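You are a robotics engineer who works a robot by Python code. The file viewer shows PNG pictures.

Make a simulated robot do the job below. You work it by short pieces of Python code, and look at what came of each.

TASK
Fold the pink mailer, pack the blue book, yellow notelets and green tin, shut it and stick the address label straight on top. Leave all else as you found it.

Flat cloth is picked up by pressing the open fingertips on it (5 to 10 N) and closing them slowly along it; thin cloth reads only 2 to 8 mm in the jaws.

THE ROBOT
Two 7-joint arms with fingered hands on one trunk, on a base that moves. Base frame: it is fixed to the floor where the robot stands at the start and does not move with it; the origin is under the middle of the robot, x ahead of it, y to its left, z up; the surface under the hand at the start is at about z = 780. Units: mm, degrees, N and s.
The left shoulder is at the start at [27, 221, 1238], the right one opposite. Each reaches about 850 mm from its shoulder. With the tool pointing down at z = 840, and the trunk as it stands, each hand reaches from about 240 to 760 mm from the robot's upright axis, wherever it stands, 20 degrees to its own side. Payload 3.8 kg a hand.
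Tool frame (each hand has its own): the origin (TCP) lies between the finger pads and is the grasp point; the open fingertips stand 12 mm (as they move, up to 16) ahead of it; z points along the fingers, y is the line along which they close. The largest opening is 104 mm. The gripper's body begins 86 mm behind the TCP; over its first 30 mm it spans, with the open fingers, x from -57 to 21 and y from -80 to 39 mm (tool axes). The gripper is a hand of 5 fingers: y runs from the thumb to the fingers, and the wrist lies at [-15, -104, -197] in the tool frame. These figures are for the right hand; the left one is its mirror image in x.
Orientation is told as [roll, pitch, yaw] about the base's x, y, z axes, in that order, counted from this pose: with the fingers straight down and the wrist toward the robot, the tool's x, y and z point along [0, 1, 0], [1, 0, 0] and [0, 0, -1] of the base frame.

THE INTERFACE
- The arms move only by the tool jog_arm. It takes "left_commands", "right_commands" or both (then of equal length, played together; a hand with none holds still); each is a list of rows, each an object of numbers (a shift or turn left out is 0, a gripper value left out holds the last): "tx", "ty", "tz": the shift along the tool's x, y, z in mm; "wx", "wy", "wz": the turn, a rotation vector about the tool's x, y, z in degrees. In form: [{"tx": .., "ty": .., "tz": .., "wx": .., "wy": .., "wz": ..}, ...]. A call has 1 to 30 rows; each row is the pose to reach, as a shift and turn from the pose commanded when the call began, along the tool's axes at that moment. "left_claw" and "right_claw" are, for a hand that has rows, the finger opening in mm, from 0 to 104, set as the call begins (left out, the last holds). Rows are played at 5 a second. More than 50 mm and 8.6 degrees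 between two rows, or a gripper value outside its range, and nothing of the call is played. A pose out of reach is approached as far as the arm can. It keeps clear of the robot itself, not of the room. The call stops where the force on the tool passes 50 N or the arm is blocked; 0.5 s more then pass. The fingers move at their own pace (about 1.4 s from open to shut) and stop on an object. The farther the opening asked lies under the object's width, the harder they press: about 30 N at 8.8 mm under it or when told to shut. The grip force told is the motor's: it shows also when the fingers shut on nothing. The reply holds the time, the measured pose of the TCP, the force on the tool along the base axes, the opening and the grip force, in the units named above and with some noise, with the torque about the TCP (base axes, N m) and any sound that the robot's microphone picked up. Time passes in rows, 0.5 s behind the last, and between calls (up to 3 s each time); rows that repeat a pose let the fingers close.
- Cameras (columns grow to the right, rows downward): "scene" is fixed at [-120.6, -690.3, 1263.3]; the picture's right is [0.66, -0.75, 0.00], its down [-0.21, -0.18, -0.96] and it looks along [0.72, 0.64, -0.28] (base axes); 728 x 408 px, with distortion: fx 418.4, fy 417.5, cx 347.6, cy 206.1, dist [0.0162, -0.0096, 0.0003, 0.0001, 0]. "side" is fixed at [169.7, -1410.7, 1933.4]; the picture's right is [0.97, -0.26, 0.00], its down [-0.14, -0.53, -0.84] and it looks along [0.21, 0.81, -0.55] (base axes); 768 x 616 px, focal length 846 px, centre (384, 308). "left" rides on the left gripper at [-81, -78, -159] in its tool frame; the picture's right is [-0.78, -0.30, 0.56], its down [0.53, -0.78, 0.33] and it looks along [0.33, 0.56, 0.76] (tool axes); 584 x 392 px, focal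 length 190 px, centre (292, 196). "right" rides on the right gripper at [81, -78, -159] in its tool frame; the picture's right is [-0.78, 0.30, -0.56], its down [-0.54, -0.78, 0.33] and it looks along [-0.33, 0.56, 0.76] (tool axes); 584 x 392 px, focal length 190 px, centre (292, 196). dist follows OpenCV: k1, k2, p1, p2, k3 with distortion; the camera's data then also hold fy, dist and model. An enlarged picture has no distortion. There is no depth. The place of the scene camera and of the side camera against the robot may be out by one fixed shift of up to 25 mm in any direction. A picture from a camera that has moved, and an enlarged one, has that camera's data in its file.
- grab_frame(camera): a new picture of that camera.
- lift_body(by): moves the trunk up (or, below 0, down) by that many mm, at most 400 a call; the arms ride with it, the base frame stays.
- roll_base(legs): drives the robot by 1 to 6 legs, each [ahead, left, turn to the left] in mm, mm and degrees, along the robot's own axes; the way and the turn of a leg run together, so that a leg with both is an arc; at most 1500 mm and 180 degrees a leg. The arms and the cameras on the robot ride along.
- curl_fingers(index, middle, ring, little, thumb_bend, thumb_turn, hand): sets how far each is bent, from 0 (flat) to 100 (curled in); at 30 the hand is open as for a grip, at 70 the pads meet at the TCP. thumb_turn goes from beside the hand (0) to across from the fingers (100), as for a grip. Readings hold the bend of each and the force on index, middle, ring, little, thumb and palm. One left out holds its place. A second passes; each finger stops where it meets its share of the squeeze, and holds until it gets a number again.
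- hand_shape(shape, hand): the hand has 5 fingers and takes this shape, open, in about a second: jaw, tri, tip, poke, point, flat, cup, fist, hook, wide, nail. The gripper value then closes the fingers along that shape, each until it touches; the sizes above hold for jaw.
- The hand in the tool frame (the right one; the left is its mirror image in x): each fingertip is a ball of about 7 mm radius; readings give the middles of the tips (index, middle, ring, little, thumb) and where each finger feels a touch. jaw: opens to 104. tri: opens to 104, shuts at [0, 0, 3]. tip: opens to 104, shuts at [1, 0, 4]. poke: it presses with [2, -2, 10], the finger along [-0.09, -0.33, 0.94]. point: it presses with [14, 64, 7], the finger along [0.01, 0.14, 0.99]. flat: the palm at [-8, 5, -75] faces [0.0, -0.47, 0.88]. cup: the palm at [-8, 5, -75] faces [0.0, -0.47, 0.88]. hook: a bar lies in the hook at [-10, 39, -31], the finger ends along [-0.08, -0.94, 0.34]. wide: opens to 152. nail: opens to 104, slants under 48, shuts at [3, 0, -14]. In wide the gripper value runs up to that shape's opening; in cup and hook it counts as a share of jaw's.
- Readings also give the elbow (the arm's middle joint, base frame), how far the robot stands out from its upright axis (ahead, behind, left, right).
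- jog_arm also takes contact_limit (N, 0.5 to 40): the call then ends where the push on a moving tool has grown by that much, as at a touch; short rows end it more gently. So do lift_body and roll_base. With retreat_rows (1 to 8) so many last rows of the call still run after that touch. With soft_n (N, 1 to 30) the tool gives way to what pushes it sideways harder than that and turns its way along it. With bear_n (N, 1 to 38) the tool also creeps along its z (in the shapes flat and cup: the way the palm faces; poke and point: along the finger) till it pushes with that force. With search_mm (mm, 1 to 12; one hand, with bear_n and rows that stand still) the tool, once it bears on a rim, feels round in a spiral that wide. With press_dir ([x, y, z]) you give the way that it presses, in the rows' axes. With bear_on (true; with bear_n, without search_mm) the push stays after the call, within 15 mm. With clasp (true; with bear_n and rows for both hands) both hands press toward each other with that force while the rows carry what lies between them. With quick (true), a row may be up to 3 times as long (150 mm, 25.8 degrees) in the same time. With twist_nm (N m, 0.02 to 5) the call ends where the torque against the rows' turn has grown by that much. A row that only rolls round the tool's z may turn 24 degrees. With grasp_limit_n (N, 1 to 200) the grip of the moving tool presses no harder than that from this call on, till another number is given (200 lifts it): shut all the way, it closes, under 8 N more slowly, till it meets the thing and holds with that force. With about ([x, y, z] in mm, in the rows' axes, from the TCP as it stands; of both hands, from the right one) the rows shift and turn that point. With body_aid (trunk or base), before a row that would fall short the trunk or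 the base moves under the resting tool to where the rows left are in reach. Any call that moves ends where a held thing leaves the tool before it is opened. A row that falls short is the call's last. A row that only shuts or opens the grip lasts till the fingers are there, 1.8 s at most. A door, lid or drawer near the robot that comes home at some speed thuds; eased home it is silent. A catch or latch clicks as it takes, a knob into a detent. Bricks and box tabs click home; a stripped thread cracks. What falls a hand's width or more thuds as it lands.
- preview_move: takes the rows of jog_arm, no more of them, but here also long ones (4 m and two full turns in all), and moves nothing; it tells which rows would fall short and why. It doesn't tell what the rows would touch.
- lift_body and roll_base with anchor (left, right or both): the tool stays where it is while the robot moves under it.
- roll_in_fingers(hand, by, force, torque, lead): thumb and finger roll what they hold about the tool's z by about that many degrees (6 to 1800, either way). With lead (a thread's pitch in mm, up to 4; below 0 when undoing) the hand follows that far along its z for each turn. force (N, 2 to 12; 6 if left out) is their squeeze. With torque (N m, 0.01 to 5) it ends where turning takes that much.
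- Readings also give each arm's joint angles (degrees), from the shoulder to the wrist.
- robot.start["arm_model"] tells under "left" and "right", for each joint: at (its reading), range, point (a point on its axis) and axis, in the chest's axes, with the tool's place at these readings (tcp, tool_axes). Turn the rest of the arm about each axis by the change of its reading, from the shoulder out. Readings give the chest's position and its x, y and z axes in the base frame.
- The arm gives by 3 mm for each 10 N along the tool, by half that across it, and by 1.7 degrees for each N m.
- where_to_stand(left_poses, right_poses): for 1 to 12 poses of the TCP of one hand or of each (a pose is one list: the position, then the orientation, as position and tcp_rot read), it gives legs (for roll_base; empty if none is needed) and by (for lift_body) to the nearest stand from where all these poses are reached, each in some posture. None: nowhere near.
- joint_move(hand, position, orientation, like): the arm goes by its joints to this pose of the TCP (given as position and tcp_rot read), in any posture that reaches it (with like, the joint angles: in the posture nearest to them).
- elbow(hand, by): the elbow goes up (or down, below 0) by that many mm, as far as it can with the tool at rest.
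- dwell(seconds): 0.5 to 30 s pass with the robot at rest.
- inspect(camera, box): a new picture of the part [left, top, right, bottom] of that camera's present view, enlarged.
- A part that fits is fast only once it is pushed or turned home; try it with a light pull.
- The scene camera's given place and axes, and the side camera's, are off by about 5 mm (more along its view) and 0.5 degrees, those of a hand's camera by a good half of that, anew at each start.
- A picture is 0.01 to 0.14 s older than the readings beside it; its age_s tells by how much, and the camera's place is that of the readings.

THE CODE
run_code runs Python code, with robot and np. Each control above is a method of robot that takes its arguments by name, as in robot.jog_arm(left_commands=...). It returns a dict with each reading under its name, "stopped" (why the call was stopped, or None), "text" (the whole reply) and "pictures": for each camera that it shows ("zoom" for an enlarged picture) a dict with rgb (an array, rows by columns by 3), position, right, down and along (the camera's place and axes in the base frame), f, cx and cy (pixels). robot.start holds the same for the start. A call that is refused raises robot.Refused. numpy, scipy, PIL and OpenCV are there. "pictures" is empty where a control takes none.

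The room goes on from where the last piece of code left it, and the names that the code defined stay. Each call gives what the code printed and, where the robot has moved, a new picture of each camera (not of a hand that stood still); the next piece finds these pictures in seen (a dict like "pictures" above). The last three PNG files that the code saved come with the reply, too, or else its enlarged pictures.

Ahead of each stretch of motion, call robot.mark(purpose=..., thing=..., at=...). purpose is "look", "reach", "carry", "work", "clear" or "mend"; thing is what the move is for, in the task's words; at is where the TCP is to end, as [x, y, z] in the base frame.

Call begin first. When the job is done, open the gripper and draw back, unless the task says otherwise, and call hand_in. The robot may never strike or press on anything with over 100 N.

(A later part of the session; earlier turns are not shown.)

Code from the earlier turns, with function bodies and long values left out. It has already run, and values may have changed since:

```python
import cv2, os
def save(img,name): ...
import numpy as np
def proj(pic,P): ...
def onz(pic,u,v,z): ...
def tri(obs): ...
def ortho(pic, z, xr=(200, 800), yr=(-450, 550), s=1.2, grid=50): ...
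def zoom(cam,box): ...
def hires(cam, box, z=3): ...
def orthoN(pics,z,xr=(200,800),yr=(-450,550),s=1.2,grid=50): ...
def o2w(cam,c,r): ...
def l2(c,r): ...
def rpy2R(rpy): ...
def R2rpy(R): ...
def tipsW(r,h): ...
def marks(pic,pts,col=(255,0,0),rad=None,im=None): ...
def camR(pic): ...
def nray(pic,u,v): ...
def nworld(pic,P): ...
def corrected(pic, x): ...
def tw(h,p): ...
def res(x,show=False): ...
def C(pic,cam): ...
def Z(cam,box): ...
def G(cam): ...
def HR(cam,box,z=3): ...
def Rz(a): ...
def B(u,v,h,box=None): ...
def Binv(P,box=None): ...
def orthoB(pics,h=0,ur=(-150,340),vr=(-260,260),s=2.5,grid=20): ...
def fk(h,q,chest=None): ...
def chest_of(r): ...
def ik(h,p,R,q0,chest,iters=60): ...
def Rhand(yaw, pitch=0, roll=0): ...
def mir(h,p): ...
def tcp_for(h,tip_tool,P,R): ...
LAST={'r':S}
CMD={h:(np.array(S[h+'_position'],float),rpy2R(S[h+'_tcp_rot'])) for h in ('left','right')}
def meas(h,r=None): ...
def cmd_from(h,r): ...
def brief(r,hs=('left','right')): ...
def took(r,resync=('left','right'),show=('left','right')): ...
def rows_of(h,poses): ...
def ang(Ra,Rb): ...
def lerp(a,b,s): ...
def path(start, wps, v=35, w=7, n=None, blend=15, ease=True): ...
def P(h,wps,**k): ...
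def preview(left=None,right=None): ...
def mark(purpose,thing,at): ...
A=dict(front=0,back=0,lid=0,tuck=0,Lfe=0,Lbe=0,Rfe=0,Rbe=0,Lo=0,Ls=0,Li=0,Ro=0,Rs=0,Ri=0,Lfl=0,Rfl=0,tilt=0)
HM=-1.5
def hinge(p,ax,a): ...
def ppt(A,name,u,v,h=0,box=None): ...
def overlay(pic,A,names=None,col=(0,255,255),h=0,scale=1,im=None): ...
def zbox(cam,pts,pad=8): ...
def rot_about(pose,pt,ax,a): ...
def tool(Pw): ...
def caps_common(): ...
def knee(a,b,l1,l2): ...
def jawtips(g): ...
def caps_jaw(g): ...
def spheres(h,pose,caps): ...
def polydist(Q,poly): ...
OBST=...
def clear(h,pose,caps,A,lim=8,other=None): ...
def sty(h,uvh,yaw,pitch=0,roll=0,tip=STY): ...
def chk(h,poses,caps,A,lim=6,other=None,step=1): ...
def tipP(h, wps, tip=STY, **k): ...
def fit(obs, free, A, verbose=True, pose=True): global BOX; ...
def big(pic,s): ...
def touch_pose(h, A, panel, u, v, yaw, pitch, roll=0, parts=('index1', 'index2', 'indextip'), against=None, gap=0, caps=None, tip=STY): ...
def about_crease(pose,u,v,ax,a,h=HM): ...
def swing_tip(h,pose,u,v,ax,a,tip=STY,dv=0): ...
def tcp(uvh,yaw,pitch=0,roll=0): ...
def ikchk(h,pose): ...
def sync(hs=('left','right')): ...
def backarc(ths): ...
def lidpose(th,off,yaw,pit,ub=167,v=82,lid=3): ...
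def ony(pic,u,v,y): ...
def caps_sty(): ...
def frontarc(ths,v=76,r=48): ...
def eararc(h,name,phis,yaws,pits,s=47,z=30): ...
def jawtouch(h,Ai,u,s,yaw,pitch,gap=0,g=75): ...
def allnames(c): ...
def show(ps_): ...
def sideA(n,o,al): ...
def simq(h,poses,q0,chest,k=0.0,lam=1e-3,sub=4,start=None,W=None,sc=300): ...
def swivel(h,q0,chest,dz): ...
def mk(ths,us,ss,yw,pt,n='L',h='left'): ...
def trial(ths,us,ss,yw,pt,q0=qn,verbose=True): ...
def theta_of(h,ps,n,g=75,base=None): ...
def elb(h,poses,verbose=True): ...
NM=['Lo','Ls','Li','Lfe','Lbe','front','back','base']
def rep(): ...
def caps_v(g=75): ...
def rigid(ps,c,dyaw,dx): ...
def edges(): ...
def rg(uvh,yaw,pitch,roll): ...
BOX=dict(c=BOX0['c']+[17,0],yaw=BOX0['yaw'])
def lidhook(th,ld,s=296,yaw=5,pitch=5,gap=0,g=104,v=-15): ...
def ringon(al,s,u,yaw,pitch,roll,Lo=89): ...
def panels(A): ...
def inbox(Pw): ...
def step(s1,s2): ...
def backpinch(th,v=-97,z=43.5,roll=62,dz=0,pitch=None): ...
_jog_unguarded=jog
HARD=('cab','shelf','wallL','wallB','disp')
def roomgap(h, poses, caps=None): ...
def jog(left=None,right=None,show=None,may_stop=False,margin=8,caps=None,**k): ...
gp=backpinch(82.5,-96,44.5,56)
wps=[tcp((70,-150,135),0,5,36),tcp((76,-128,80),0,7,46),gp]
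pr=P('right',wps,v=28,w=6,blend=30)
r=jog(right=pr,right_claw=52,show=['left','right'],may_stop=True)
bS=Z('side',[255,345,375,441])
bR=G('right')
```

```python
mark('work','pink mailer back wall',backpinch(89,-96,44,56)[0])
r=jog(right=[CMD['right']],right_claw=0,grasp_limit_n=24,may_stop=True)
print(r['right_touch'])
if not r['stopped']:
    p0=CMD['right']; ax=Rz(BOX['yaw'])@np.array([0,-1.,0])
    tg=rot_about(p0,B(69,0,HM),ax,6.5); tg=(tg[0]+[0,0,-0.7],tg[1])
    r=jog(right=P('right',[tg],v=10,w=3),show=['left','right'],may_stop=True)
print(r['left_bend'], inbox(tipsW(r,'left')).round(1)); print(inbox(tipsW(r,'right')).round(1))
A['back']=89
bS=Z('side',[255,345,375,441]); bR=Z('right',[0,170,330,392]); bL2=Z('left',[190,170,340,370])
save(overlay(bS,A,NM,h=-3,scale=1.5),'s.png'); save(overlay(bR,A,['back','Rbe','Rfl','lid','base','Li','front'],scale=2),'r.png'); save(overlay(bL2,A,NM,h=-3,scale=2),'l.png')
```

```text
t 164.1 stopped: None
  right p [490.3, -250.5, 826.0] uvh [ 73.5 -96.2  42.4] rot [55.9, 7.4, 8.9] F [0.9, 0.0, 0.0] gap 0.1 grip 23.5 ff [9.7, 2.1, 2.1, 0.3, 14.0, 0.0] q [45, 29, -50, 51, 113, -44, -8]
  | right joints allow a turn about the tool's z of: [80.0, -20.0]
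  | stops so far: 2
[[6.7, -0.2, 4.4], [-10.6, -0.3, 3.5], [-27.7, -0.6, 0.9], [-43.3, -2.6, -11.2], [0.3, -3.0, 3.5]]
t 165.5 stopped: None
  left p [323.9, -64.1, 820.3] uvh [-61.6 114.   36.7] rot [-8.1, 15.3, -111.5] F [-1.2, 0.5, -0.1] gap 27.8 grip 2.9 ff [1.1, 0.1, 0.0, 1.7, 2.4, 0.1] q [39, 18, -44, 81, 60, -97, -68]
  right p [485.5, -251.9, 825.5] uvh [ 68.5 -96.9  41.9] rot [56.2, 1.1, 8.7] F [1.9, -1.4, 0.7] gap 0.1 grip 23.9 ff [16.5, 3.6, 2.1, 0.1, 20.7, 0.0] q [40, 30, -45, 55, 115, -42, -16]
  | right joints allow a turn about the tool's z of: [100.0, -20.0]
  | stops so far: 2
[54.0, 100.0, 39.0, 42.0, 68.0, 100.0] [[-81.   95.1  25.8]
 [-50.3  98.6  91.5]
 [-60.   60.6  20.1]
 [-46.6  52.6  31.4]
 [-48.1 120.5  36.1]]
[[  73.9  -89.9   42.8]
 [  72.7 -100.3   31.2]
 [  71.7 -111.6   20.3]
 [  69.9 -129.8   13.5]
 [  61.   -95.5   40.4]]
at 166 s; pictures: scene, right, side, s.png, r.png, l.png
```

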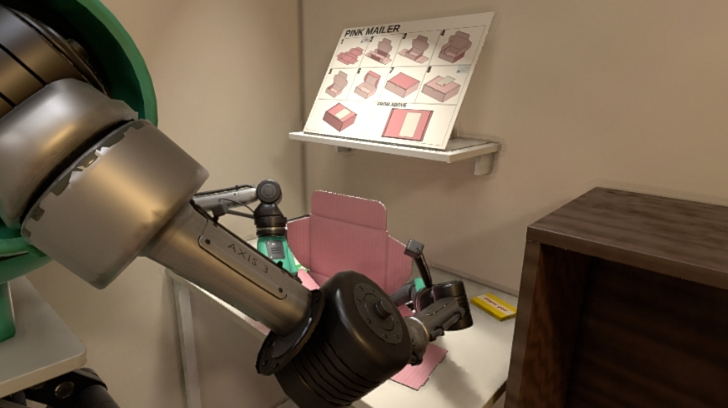

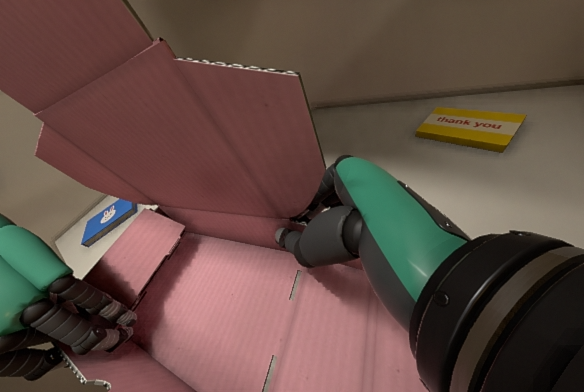

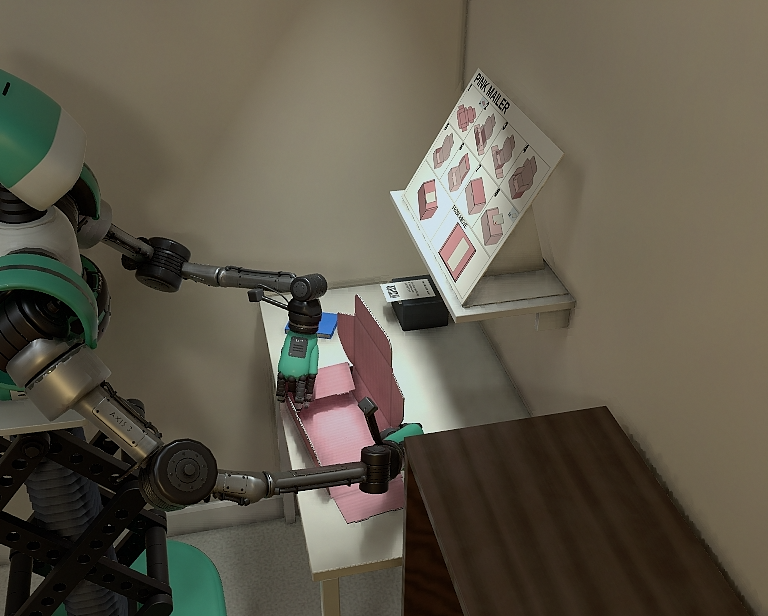

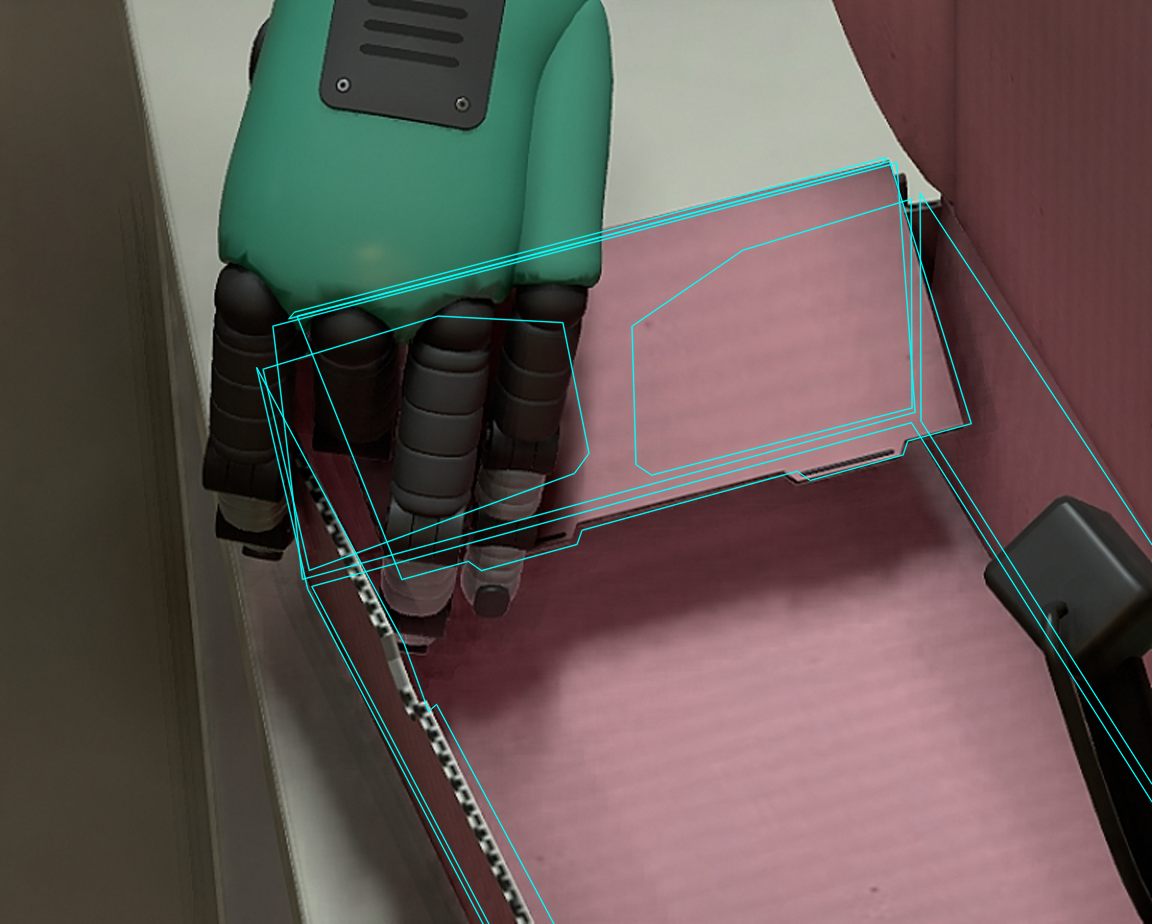

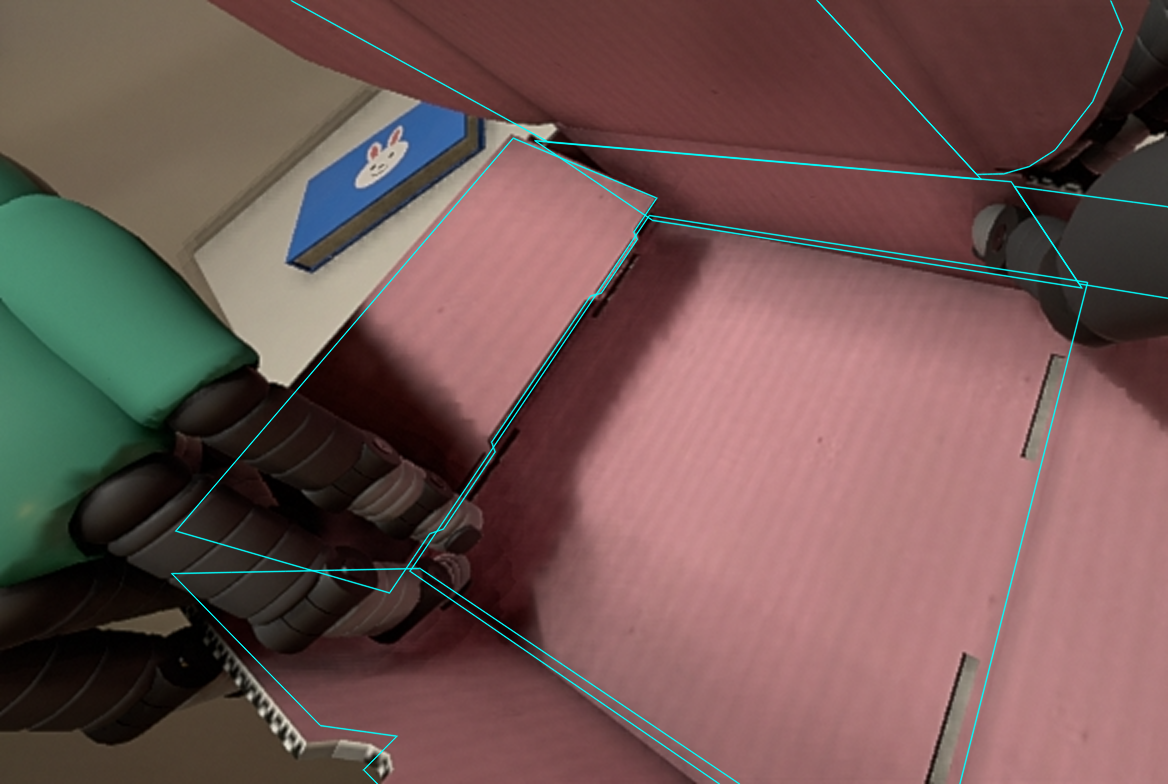

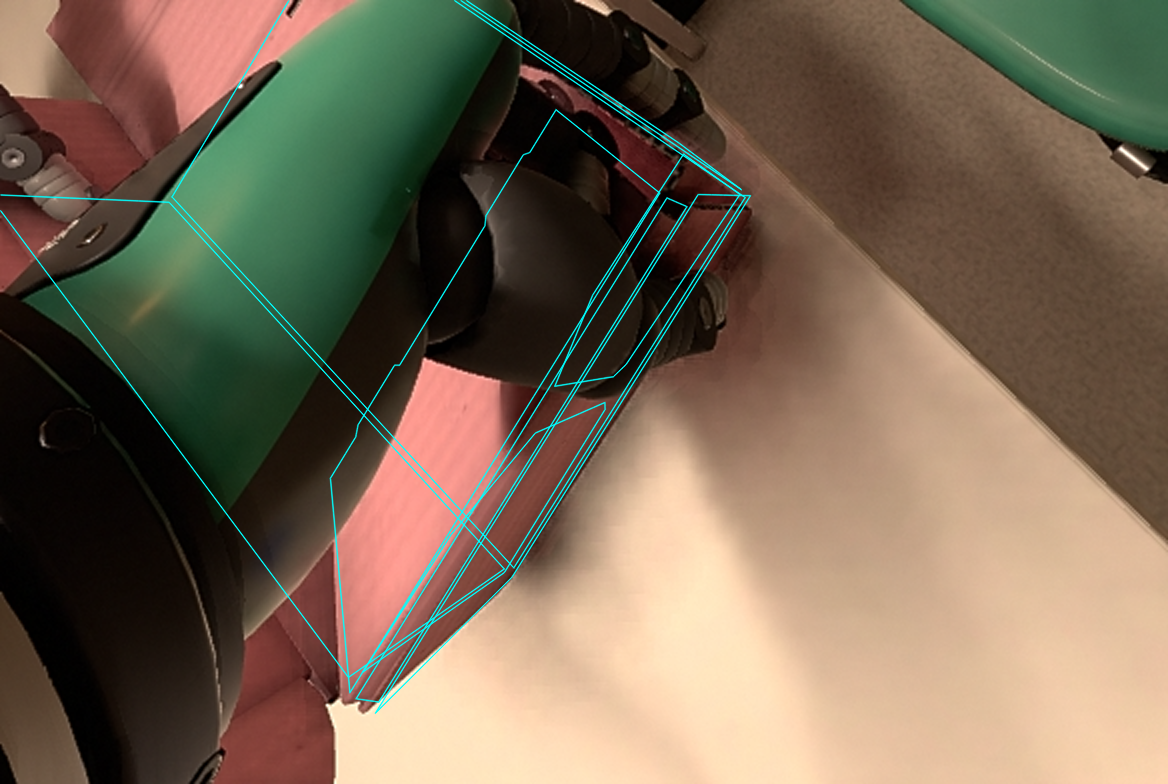

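```python
bS2=Z('side',[275,410,415,535])
save(big(bS,1.5)['rgb'],'s.png'); save(big(bR,2)['rgb'],'r.png'); save(big(bS2,1.5)['rgb'],'s2.png')
```

```text
at 166 s; pictures: s.png, r.png, s2.png
```

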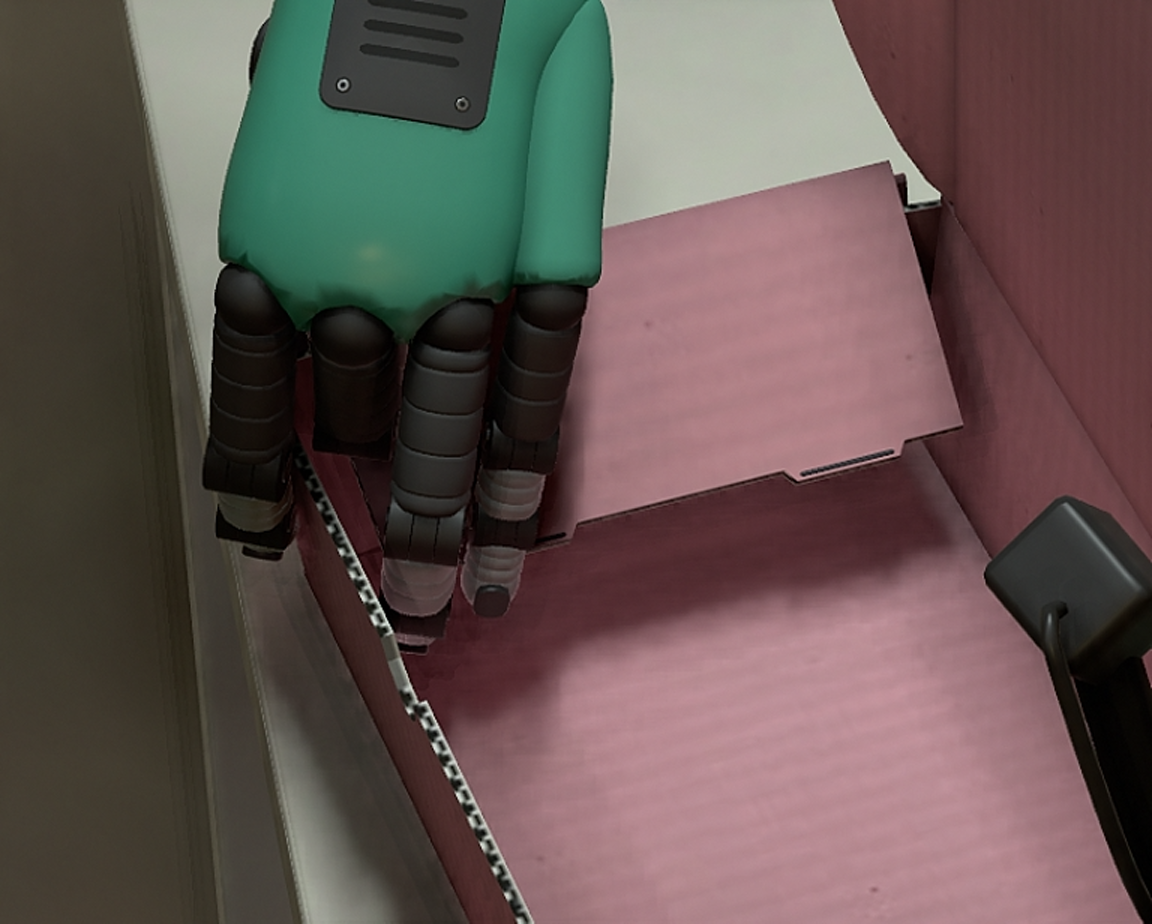

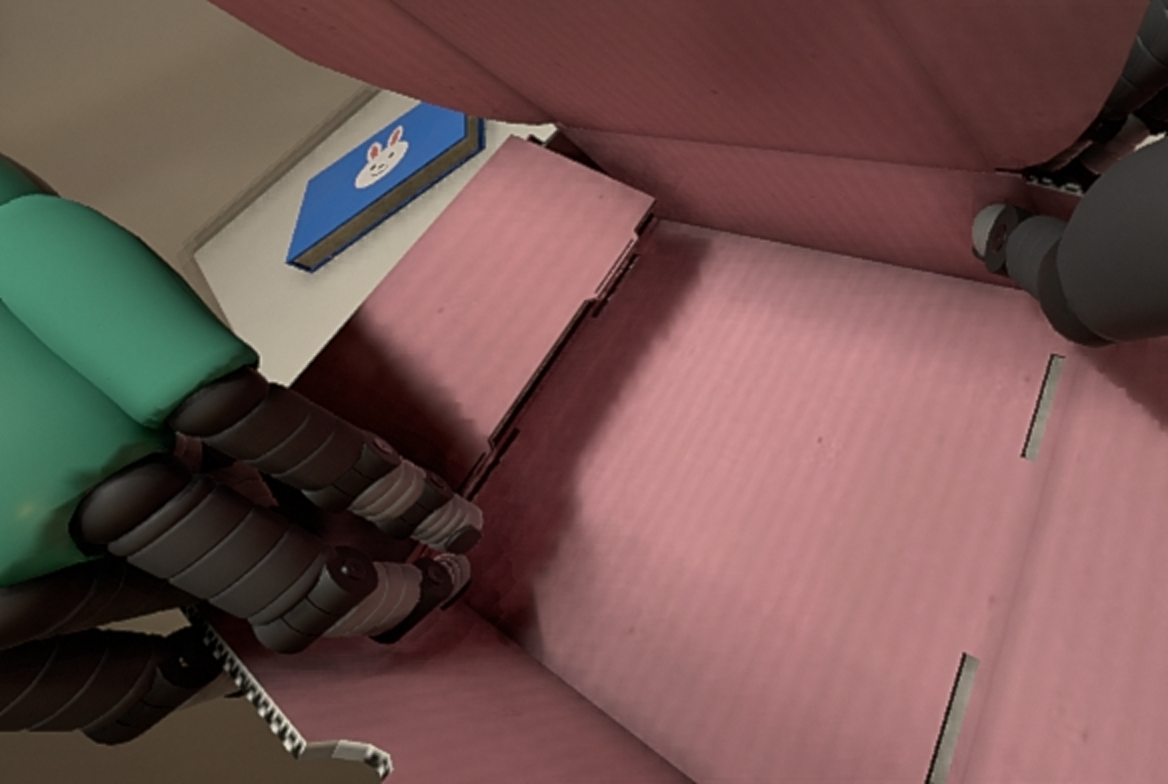

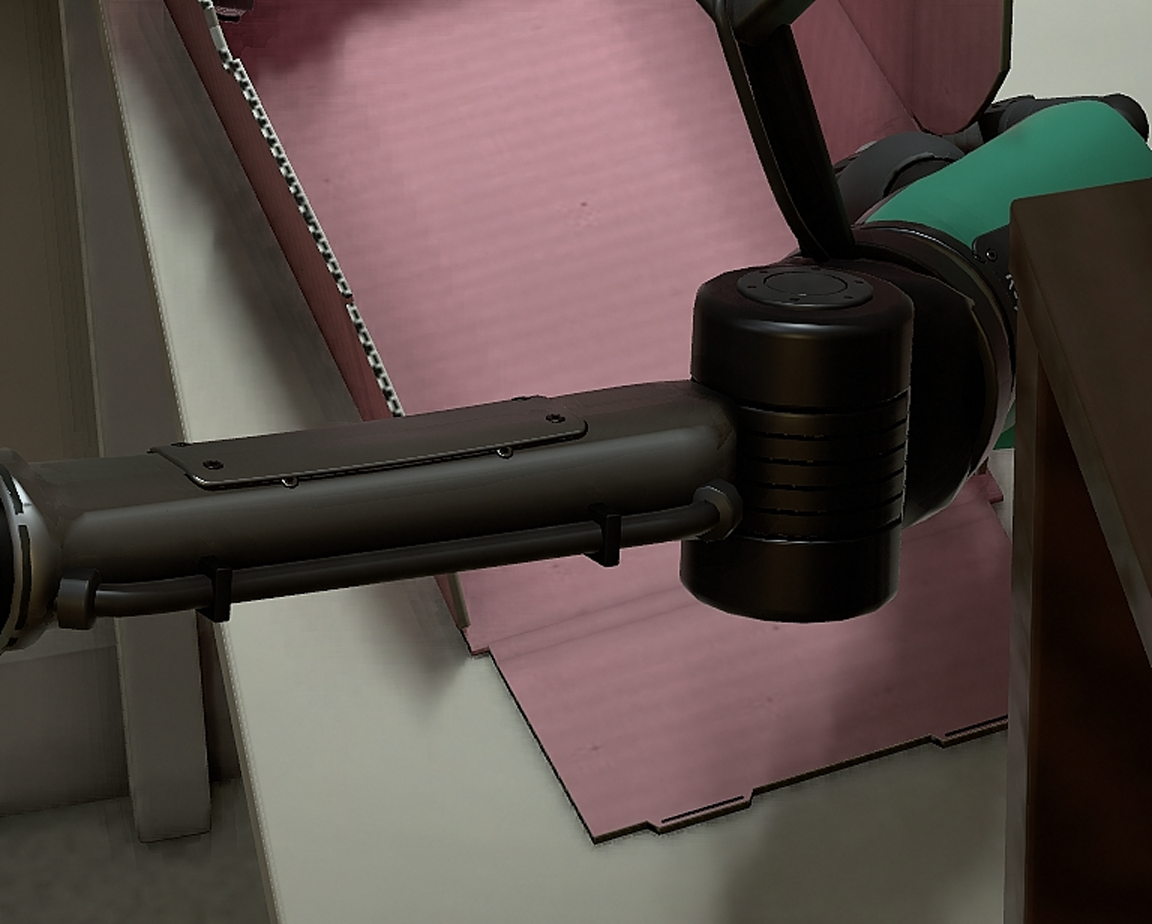

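```python
k=1/1.5; m=0.5
obs=[(bS2,596*k,838*k,'Ri',-63.5,-238.8,0),(bS2,472*k,653*k,'Ro',-70.5,-171.5,0),(bS2,1003*k,499*k,'Ro',70.5,-171.5,0),
(bS2,237*k,62*k,'front',-132.3,-10,-1.5),(bS2,349*k,296*k,'front',-132.3,-105.3,-1.5),
(bR,1043*m,407*m,'base',36.5,-101.5,0),(bR,655*m,202*m,'Li',63.5,238.8,-3),(bR,513*m,136*m,'Li',66.7,177,-3),(bR,555*m,126*m,'back',131.7,96.5,0),(bR,1025*m,171*m,'back',131.7,-96.5,0),
(bR,298*m,748*m,'front',-132.3,10,-1.5),(bR,388*m,772*m,'front',-132.3,-10,-1.5),
(bS,387*k,634*k,'front',-132.3,10,-1.5),(bS,423*k,706*k,'front',-132.3,-10,-1.5),(bS,783*k,472*k,'Li',24,238.8,-3),(bS,962*k,426*k,'Li',63.5,238.8,-3),(bS,889*k,161*k,'Li',66.7,177,-3),(bS,905*k,175*k,'Lo',70.5,171.5,-3),(bS,939*k,203*k,'back',129.5,105.3,-1.5)]
fit(obs,['front','back','Lo','Ls','Li'],A)
rep(); print(inbox(tipsW(LAST['r'],'left')).round(1)); print(inbox(tipsW(LAST['r'],'right')).round(1))
```

```text
c [ 399.5 -168.3] yaw 7.52 {'front': np.float64(83.3), 'back': np.float64(83.2), 'Lo': np.float64(85.5), 'Ls': np.float64(5.3), 'Li': np.float64(123.7)} err [1.3 0.3 0.6 0.7 1.1 0.6 0.8 2.4 2.6 9.1 0.7 7.  1.8 0.7 0.9 0.9 0.4 0.3
 0.8]
Lfe -127.5 144 [-37.4 103.8  61.1]
Lfe -114 170 [-10.  103.8  50.8]
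Lbe 127 144 [ 37.5 103.8  60.7]
Lbe 114 169.5 [ 10.6 103.8  50.8]
Lo 0 171.5 [ -0.  110.8  62.6]
Li 0 177 [ -0.  113.1  66.8]
Li 0 238.8 [ 0.  62.2 31.7]
[[-80.2 216.2  22.8]
 [-49.6 175.3 -28.9]
 [-58.2 247.3   8.2]
 [-44.6 247.1  -5.4]
 [-47.9 188.6  29.3]]
[[-80.2  93.7  25.8]
 [-49.6  98.1  91.5]
 [-58.2  59.9  20.1]
 [-44.6  52.2  31.4]
 [-47.9 120.1  36.1]]
[[  79.5  -87.1   42.8]
 [  78.6  -97.5   31.2]
 [  78.  -108.8   20.3]
 [  76.6 -127.1   13.5]
 [  66.8  -93.    40.4]]
at 166 s; pictures: none, as the robot has not moved
```

```python
def zat(cam,Pw,w=30):
    p=G(cam); uv=proj(p,np.array([Pw]))[0]; H,W=p['rgb'].shape[:2]; hh=w*H/W
    x0=int(np.clip(uv[0]-w,0,W-2*w)); y0=int(np.clip(uv[1]-hh,0,H-2*hh)); return Z(cam,[x0,y0,int(x0+2*w),int(y0+2*hh)])
def gam(pic,g=0.6):
    q=dict(pic); q['rgb']=(255*(np.asarray(pic['rgb'])/255.)**g).astype(np.uint8); return q
z1=zat('left',B(-67,108,62),20); z2=zat('left',B(67,110,62),20); z3=zat('right',B(67,110,62),20); z4=zat('side',B(67,110,62),16)
def sheet(ims,name,h=420,cols=2):
    ims=[cv2.resize(np.asarray(i).astype(np.uint8),(int(h*1.4),h),interpolation=cv2.INTER_AREA) for i in ims]
    while len(ims)%cols: ims.append(np.zeros_like(ims[0]))
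    save(np.vstack([np.hstack(ims[i:i+cols]) for i in range(0,len(ims),cols)]),name)
sheet([gam(z)['rgb'] for z in (z1,z2,z3,z4)],'a.png')
sheet([overlay(gam(z),A,['Lo','Ls','Li','Lfe','Lbe'],h=-3) for z in (z1,z2,z3,z4)],'b.png')
A3=dict(A,Lo=83,Ls=55,Li=74)
sheet([overlay(gam(z),A3,['Lo','Ls','Li','Lfe','Lbe'],h=-3) for z in (z1,z2,z3,z4)],'c.png')
```

```text
at 166 s; pictures: a.png, b.png, c.png
```

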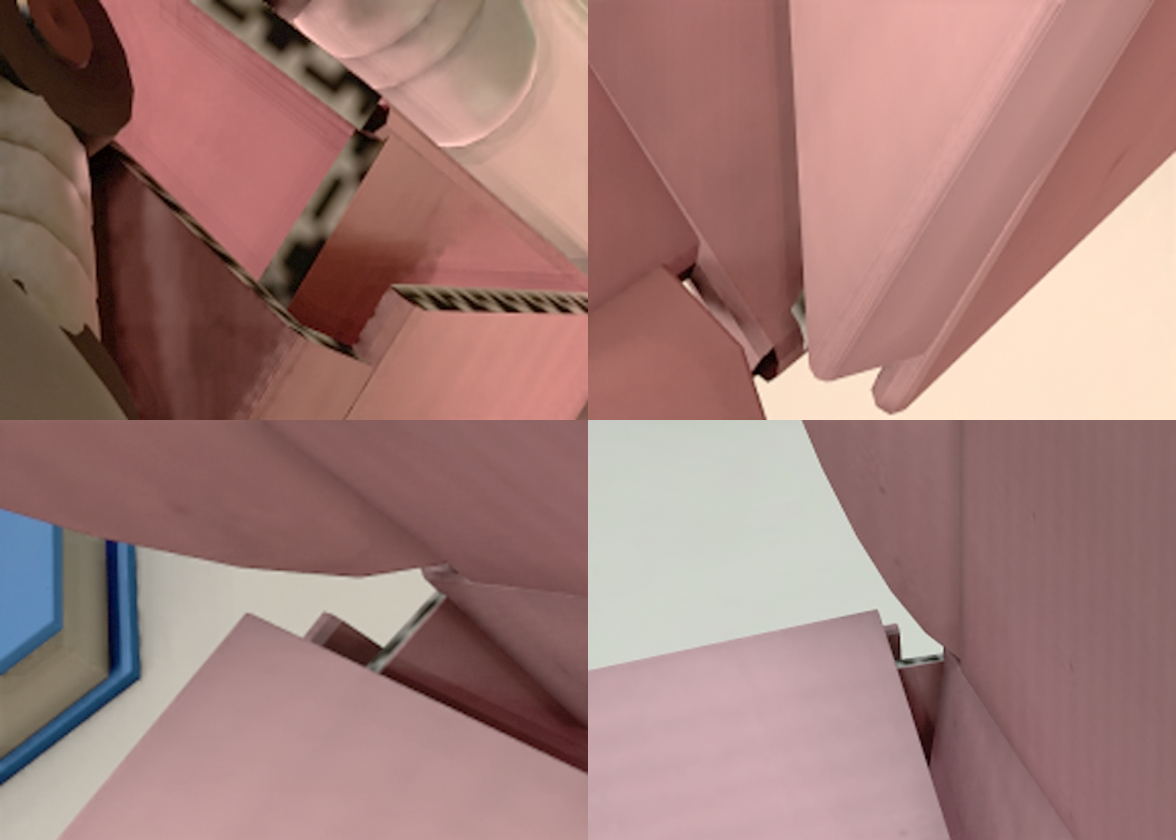

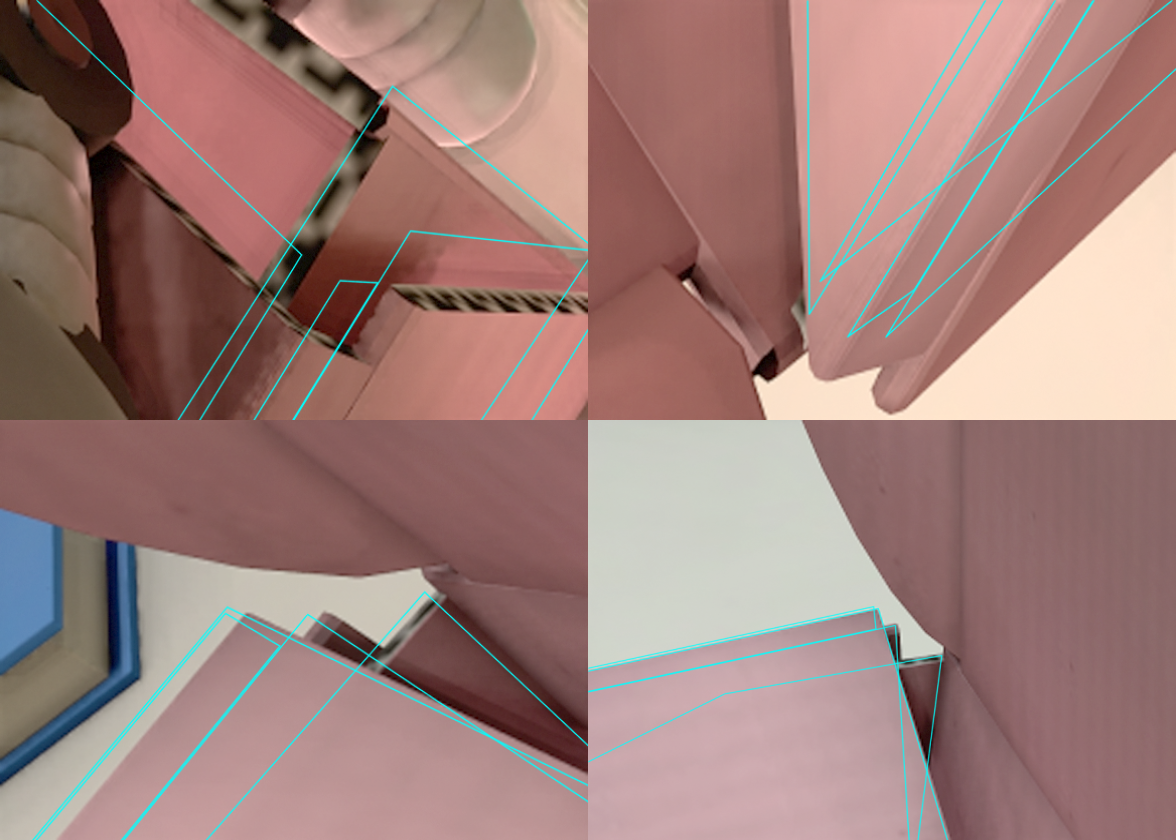

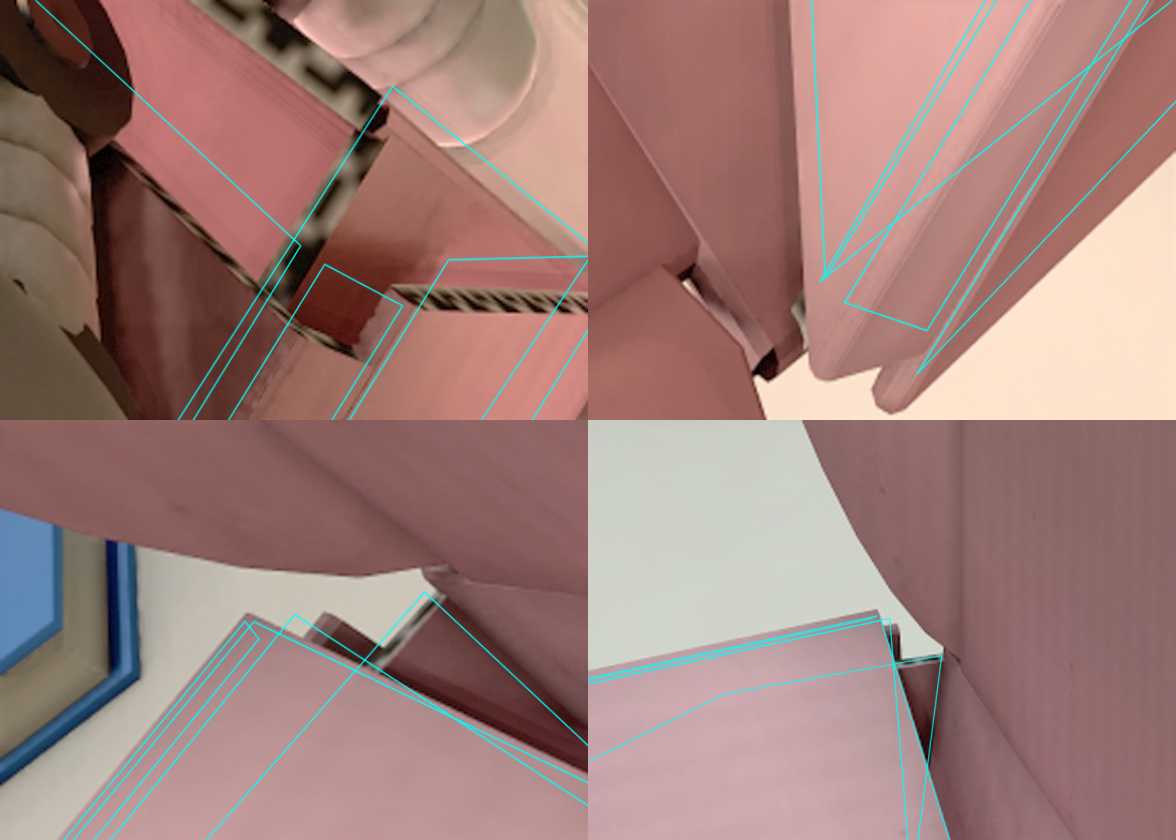

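```python
A.update(Lo=84.5,Ls=27,Li=102)
p0=CMD['right']; ax=Rz(BOX['yaw'])@np.array([0,-1.,0])
p1=(p0[0]+[0,0,-5.0],p0[1])
p2=(p1[0]+Rz(BOX['yaw'])@np.array([-5.5,0,0]),p1[1])
mark('work','pink mailer back wall',p2[0])
r=jog(right=[lerp(p0,p1,0.5),p1,lerp(p1,p2,0.3),lerp(p1,p2,0.7),p2],show=['left','right'],may_stop=True)
print(r['left_bend'], inbox(tipsW(r,'left')).round(1)); print(inbox(tipsW(r,'right')).round(1))
A['back']=89
bS=Z('side',[255,345,375,441]); bR=Z('right',[0,170,330,392])
save(overlay(bS,A,NM,h=-3,scale=1.5),'s.png'); save(overlay(bR,A,['back','Rbe','Rfl','lid','base','Li','front'],scale=2),'r.png')
```

```text
t 166.9 stopped: None
  left p [323.5, -64.1, 821.1] uvh [-61.7 113.2  37.5] rot [-8.0, 15.3, -111.5] F [-1.6, 0.7, -0.3] gap 28.1 grip 2.3 ff [1.1, 0.1, 0.0, 1.7, 2.4, 0.0] q [39, 18, -44, 81, 60, -97, -68]
  right p [483.0, -251.7, 824.9] uvh [ 71.9 -93.6  41.3] rot [56.4, 0.7, 8.7] F [3.9, -2.9, 7.0] gap 0.1 grip 24.1 ff [16.5, 3.8, 3.2, 0.1, 20.7, 0.1] q [40, 31, -47, 56, 118, -41, -17]
  | right joints allow a turn about the tool's z of: [100.0, -20.0]
  | stops so far: 2
[54.0, 100.0, 39.0, 42.0, 68.0, 100.0] [[-80.8  94.4  25.9]
 [-50.1  98.2  92.4]
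 [-58.6  59.9  21. ]
 [-45.1  52.3  32.3]
 [-48.1 121.2  36.9]]
[[  76.9  -85.9   43.6]
 [  76.3  -96.9   30.6]
 [  75.6 -108.2   19.6]
 [  74.3 -126.4   12.8]
 [  65.   -91.7   40.9]]
at 167 s; pictures: scene, right, side, s.png, r.png
```

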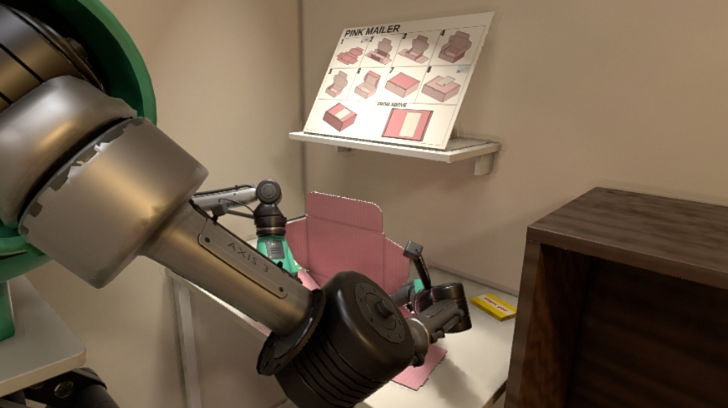

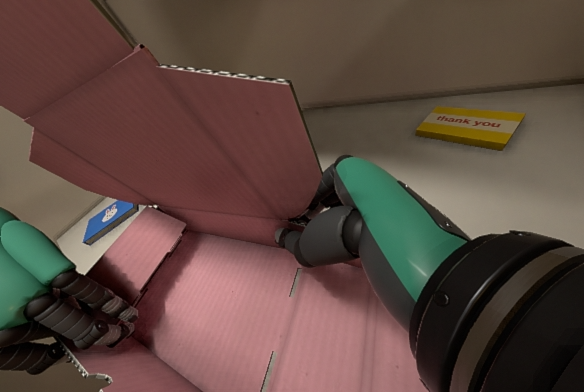

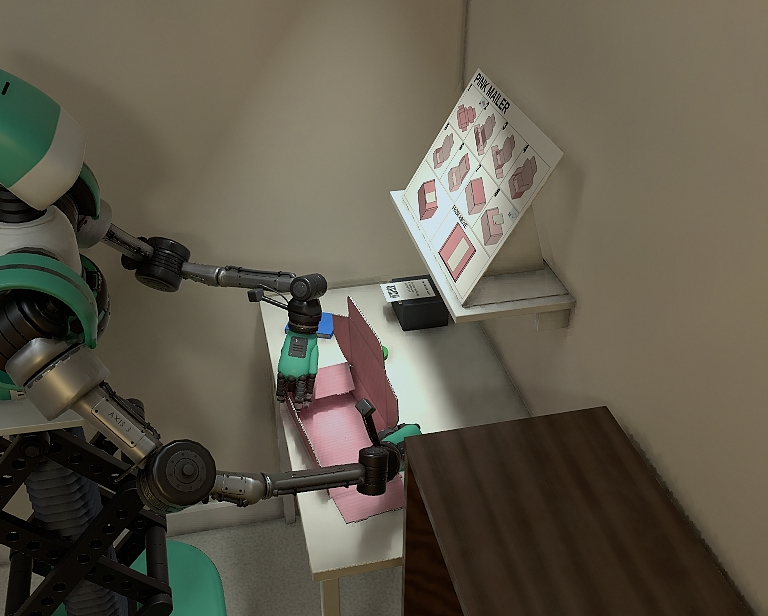

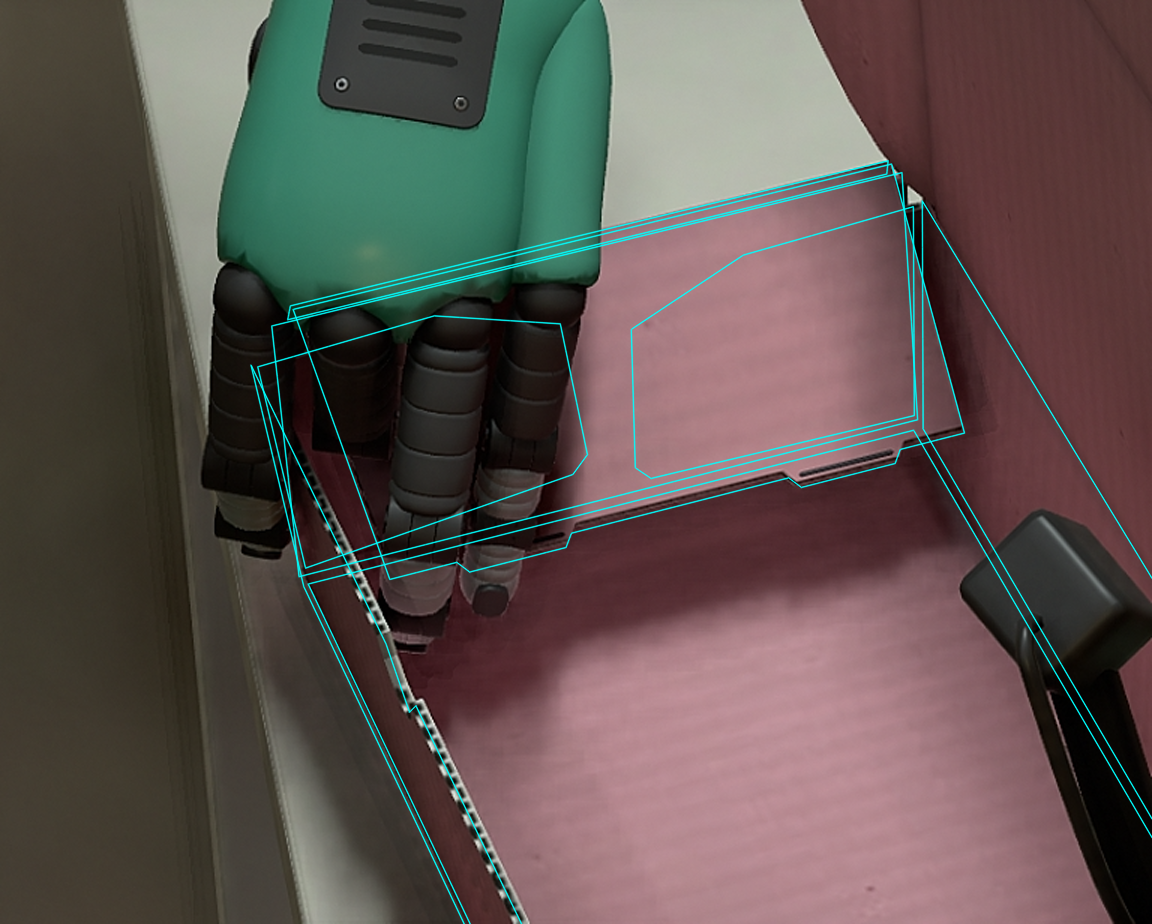

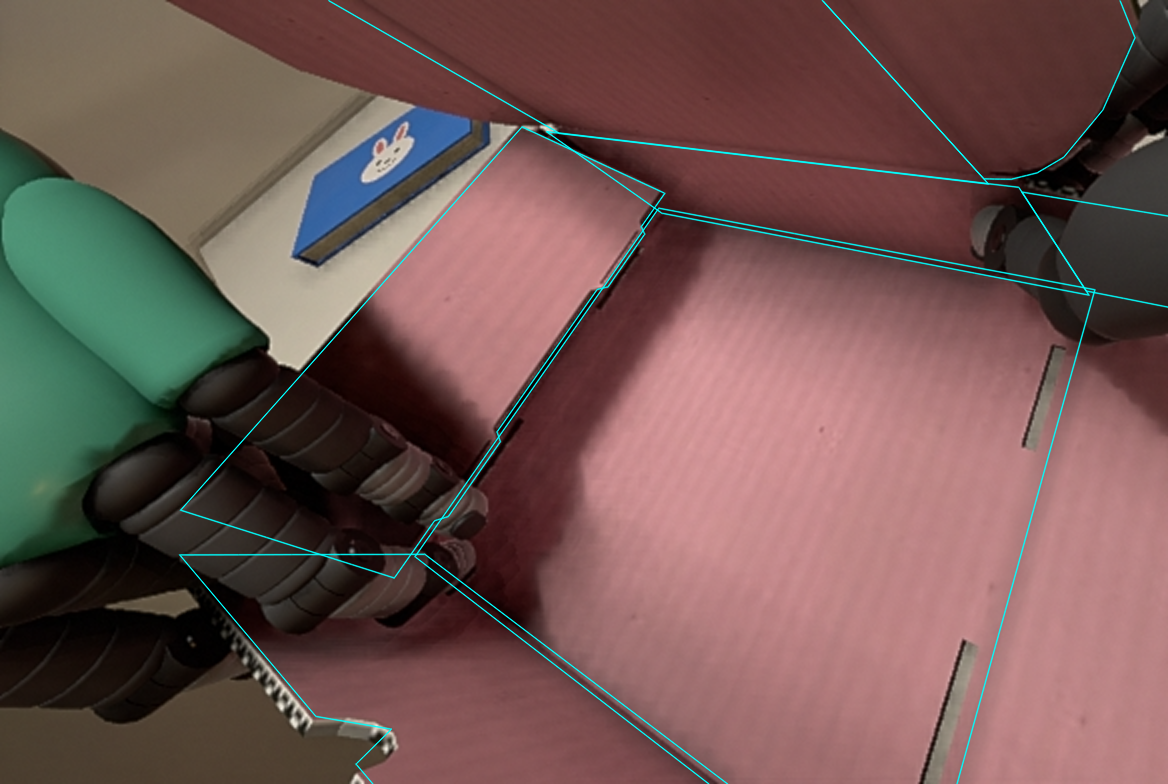

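```python
r=LAST['r']; cR=CMD['right']; sync(('left',)); CMD['right']=cR
p0=CMD['left']; print('cmd-meas',(p0[0]-meas('left',r)[0]).round(1), round(ang(p0[1],meas('left',r)[1]),2))
th=tipsW(r,'left')[4]
def lmove(p0,piv,dyaw,d,dpitch=0):
    q=rot_about(p0,piv,(0,0,1),dyaw)
    if dpitch: q=rot_about(q,piv,Rz(BOX['yaw'])@np.array([1.,0,0]),dpitch)
    return (q[0]+Rz(BOX['yaw'])@np.array(d,float),q[1])
ps=[lmove(p0,th,2,(0.3,-0.7,0)),lmove(p0,th,4.5,(0.8,-1.8,0)),lmove(p0,th,6.5,(1.2,-3.5,0)),lmove(p0,th,7,(1.6,-6,0)),lmove(p0,th,7,(2,-8.5,0)),lmove(p0,th,7,(2.2,-10,0))]
o=elb('left',ps)
mark('work','pink mailer left side wall',ps[-1][0])
r=jog(left=ps+[ps[-1]]*2,show=['left','right'],may_stop=True,caps=caps_v())
def look(A=A):
    global bS,bR,z1,z2,z3,z4
    r=LAST['r']; print('bend',r['left_bend'],'meanF',r.get('left_mean force'),r.get('right_mean force')); print(inbox(tipsW(r,'left')).round(1))
    p,R=meas('left',r); print('touch',[None if t is None else Binv(p+R@np.array(t)).round(1).tolist() for t in r['left_touch']])
    bS=Z('side',[255,345,375,441]); bR=Z('right',[0,170,330,392])
    z1=zat('left',B(-67,104,62),22); z2=zat('left',B(67,106,62),20); z3=zat('right',B(55,95,35),36); z4=zat('side',B(60,95,45),20)
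    save(overlay(bS,A,NM,h=-3,scale=1.5),'s.png'); save(big(gam(bR,0.8),2)['rgb'],'r.png'); sheet([gam(z)['rgb'] for z in (z1,z2,z3,z4)],'a.png')
A.update(front=89,Lo=90,Ls=27,Li=100)
look()
```

```text
cmd-meas [0.7 0.6 0.3] 0.2
left elbow x 107.0 109.0 y 147.0 153.0 z 1016.0 1018.0 q end [ 39.  17. -43.  81.  58. -95. -61.] margin [105.  40. 103.  63. 105.  19. 106.]
t 168.8 stopped: None
  left p [327.2, -71.5, 820.4] uvh [-59.  105.4  36.8] rot [-8.1, 15.0, -104.6] F [-4.4, 5.3, 1.6] gap 30.0 grip 4.7 ff [2.6, 0.1, 0.0, 0.5, 5.5, 0.0] q [39, 17, -43, 81, 58, -95, -62]
  right p [482.8, -251.5, 825.0] uvh [ 71.7 -93.4  41.4] rot [56.3, 0.7, 8.7] F [4.0, -3.9, 7.6] gap 0.1 grip 23.9 ff [17.6, 4.1, 3.1, 0.1, 21.6, 0.0] q [40, 31, -47, 55, 118, -41, -17]
  | left joints allow a turn about the tool's z of: [110.0, -160.0]
  | stops so far: 2
bend [54.0, 100.0, 39.0, 41.0, 67.0, 100.0] meanF [-4.72, 6.21, 1.42] [4.28, -3.09, 6.42]
[[-75.7  84.3  25.4]
 [-45.5  92.1  91.7]
 [-49.6  52.8  20.5]
 [-34.9  45.6  32.9]
 [-47.  118.7  36.1]]
touch [[-70.4, 85.3, 25.9], None, None, [-34.2, 50.9, 36.8], [-46.8, 111.4, 38.0]]
at 169 s; pictures: scene, left, side, s.png, r.png, a.png
```

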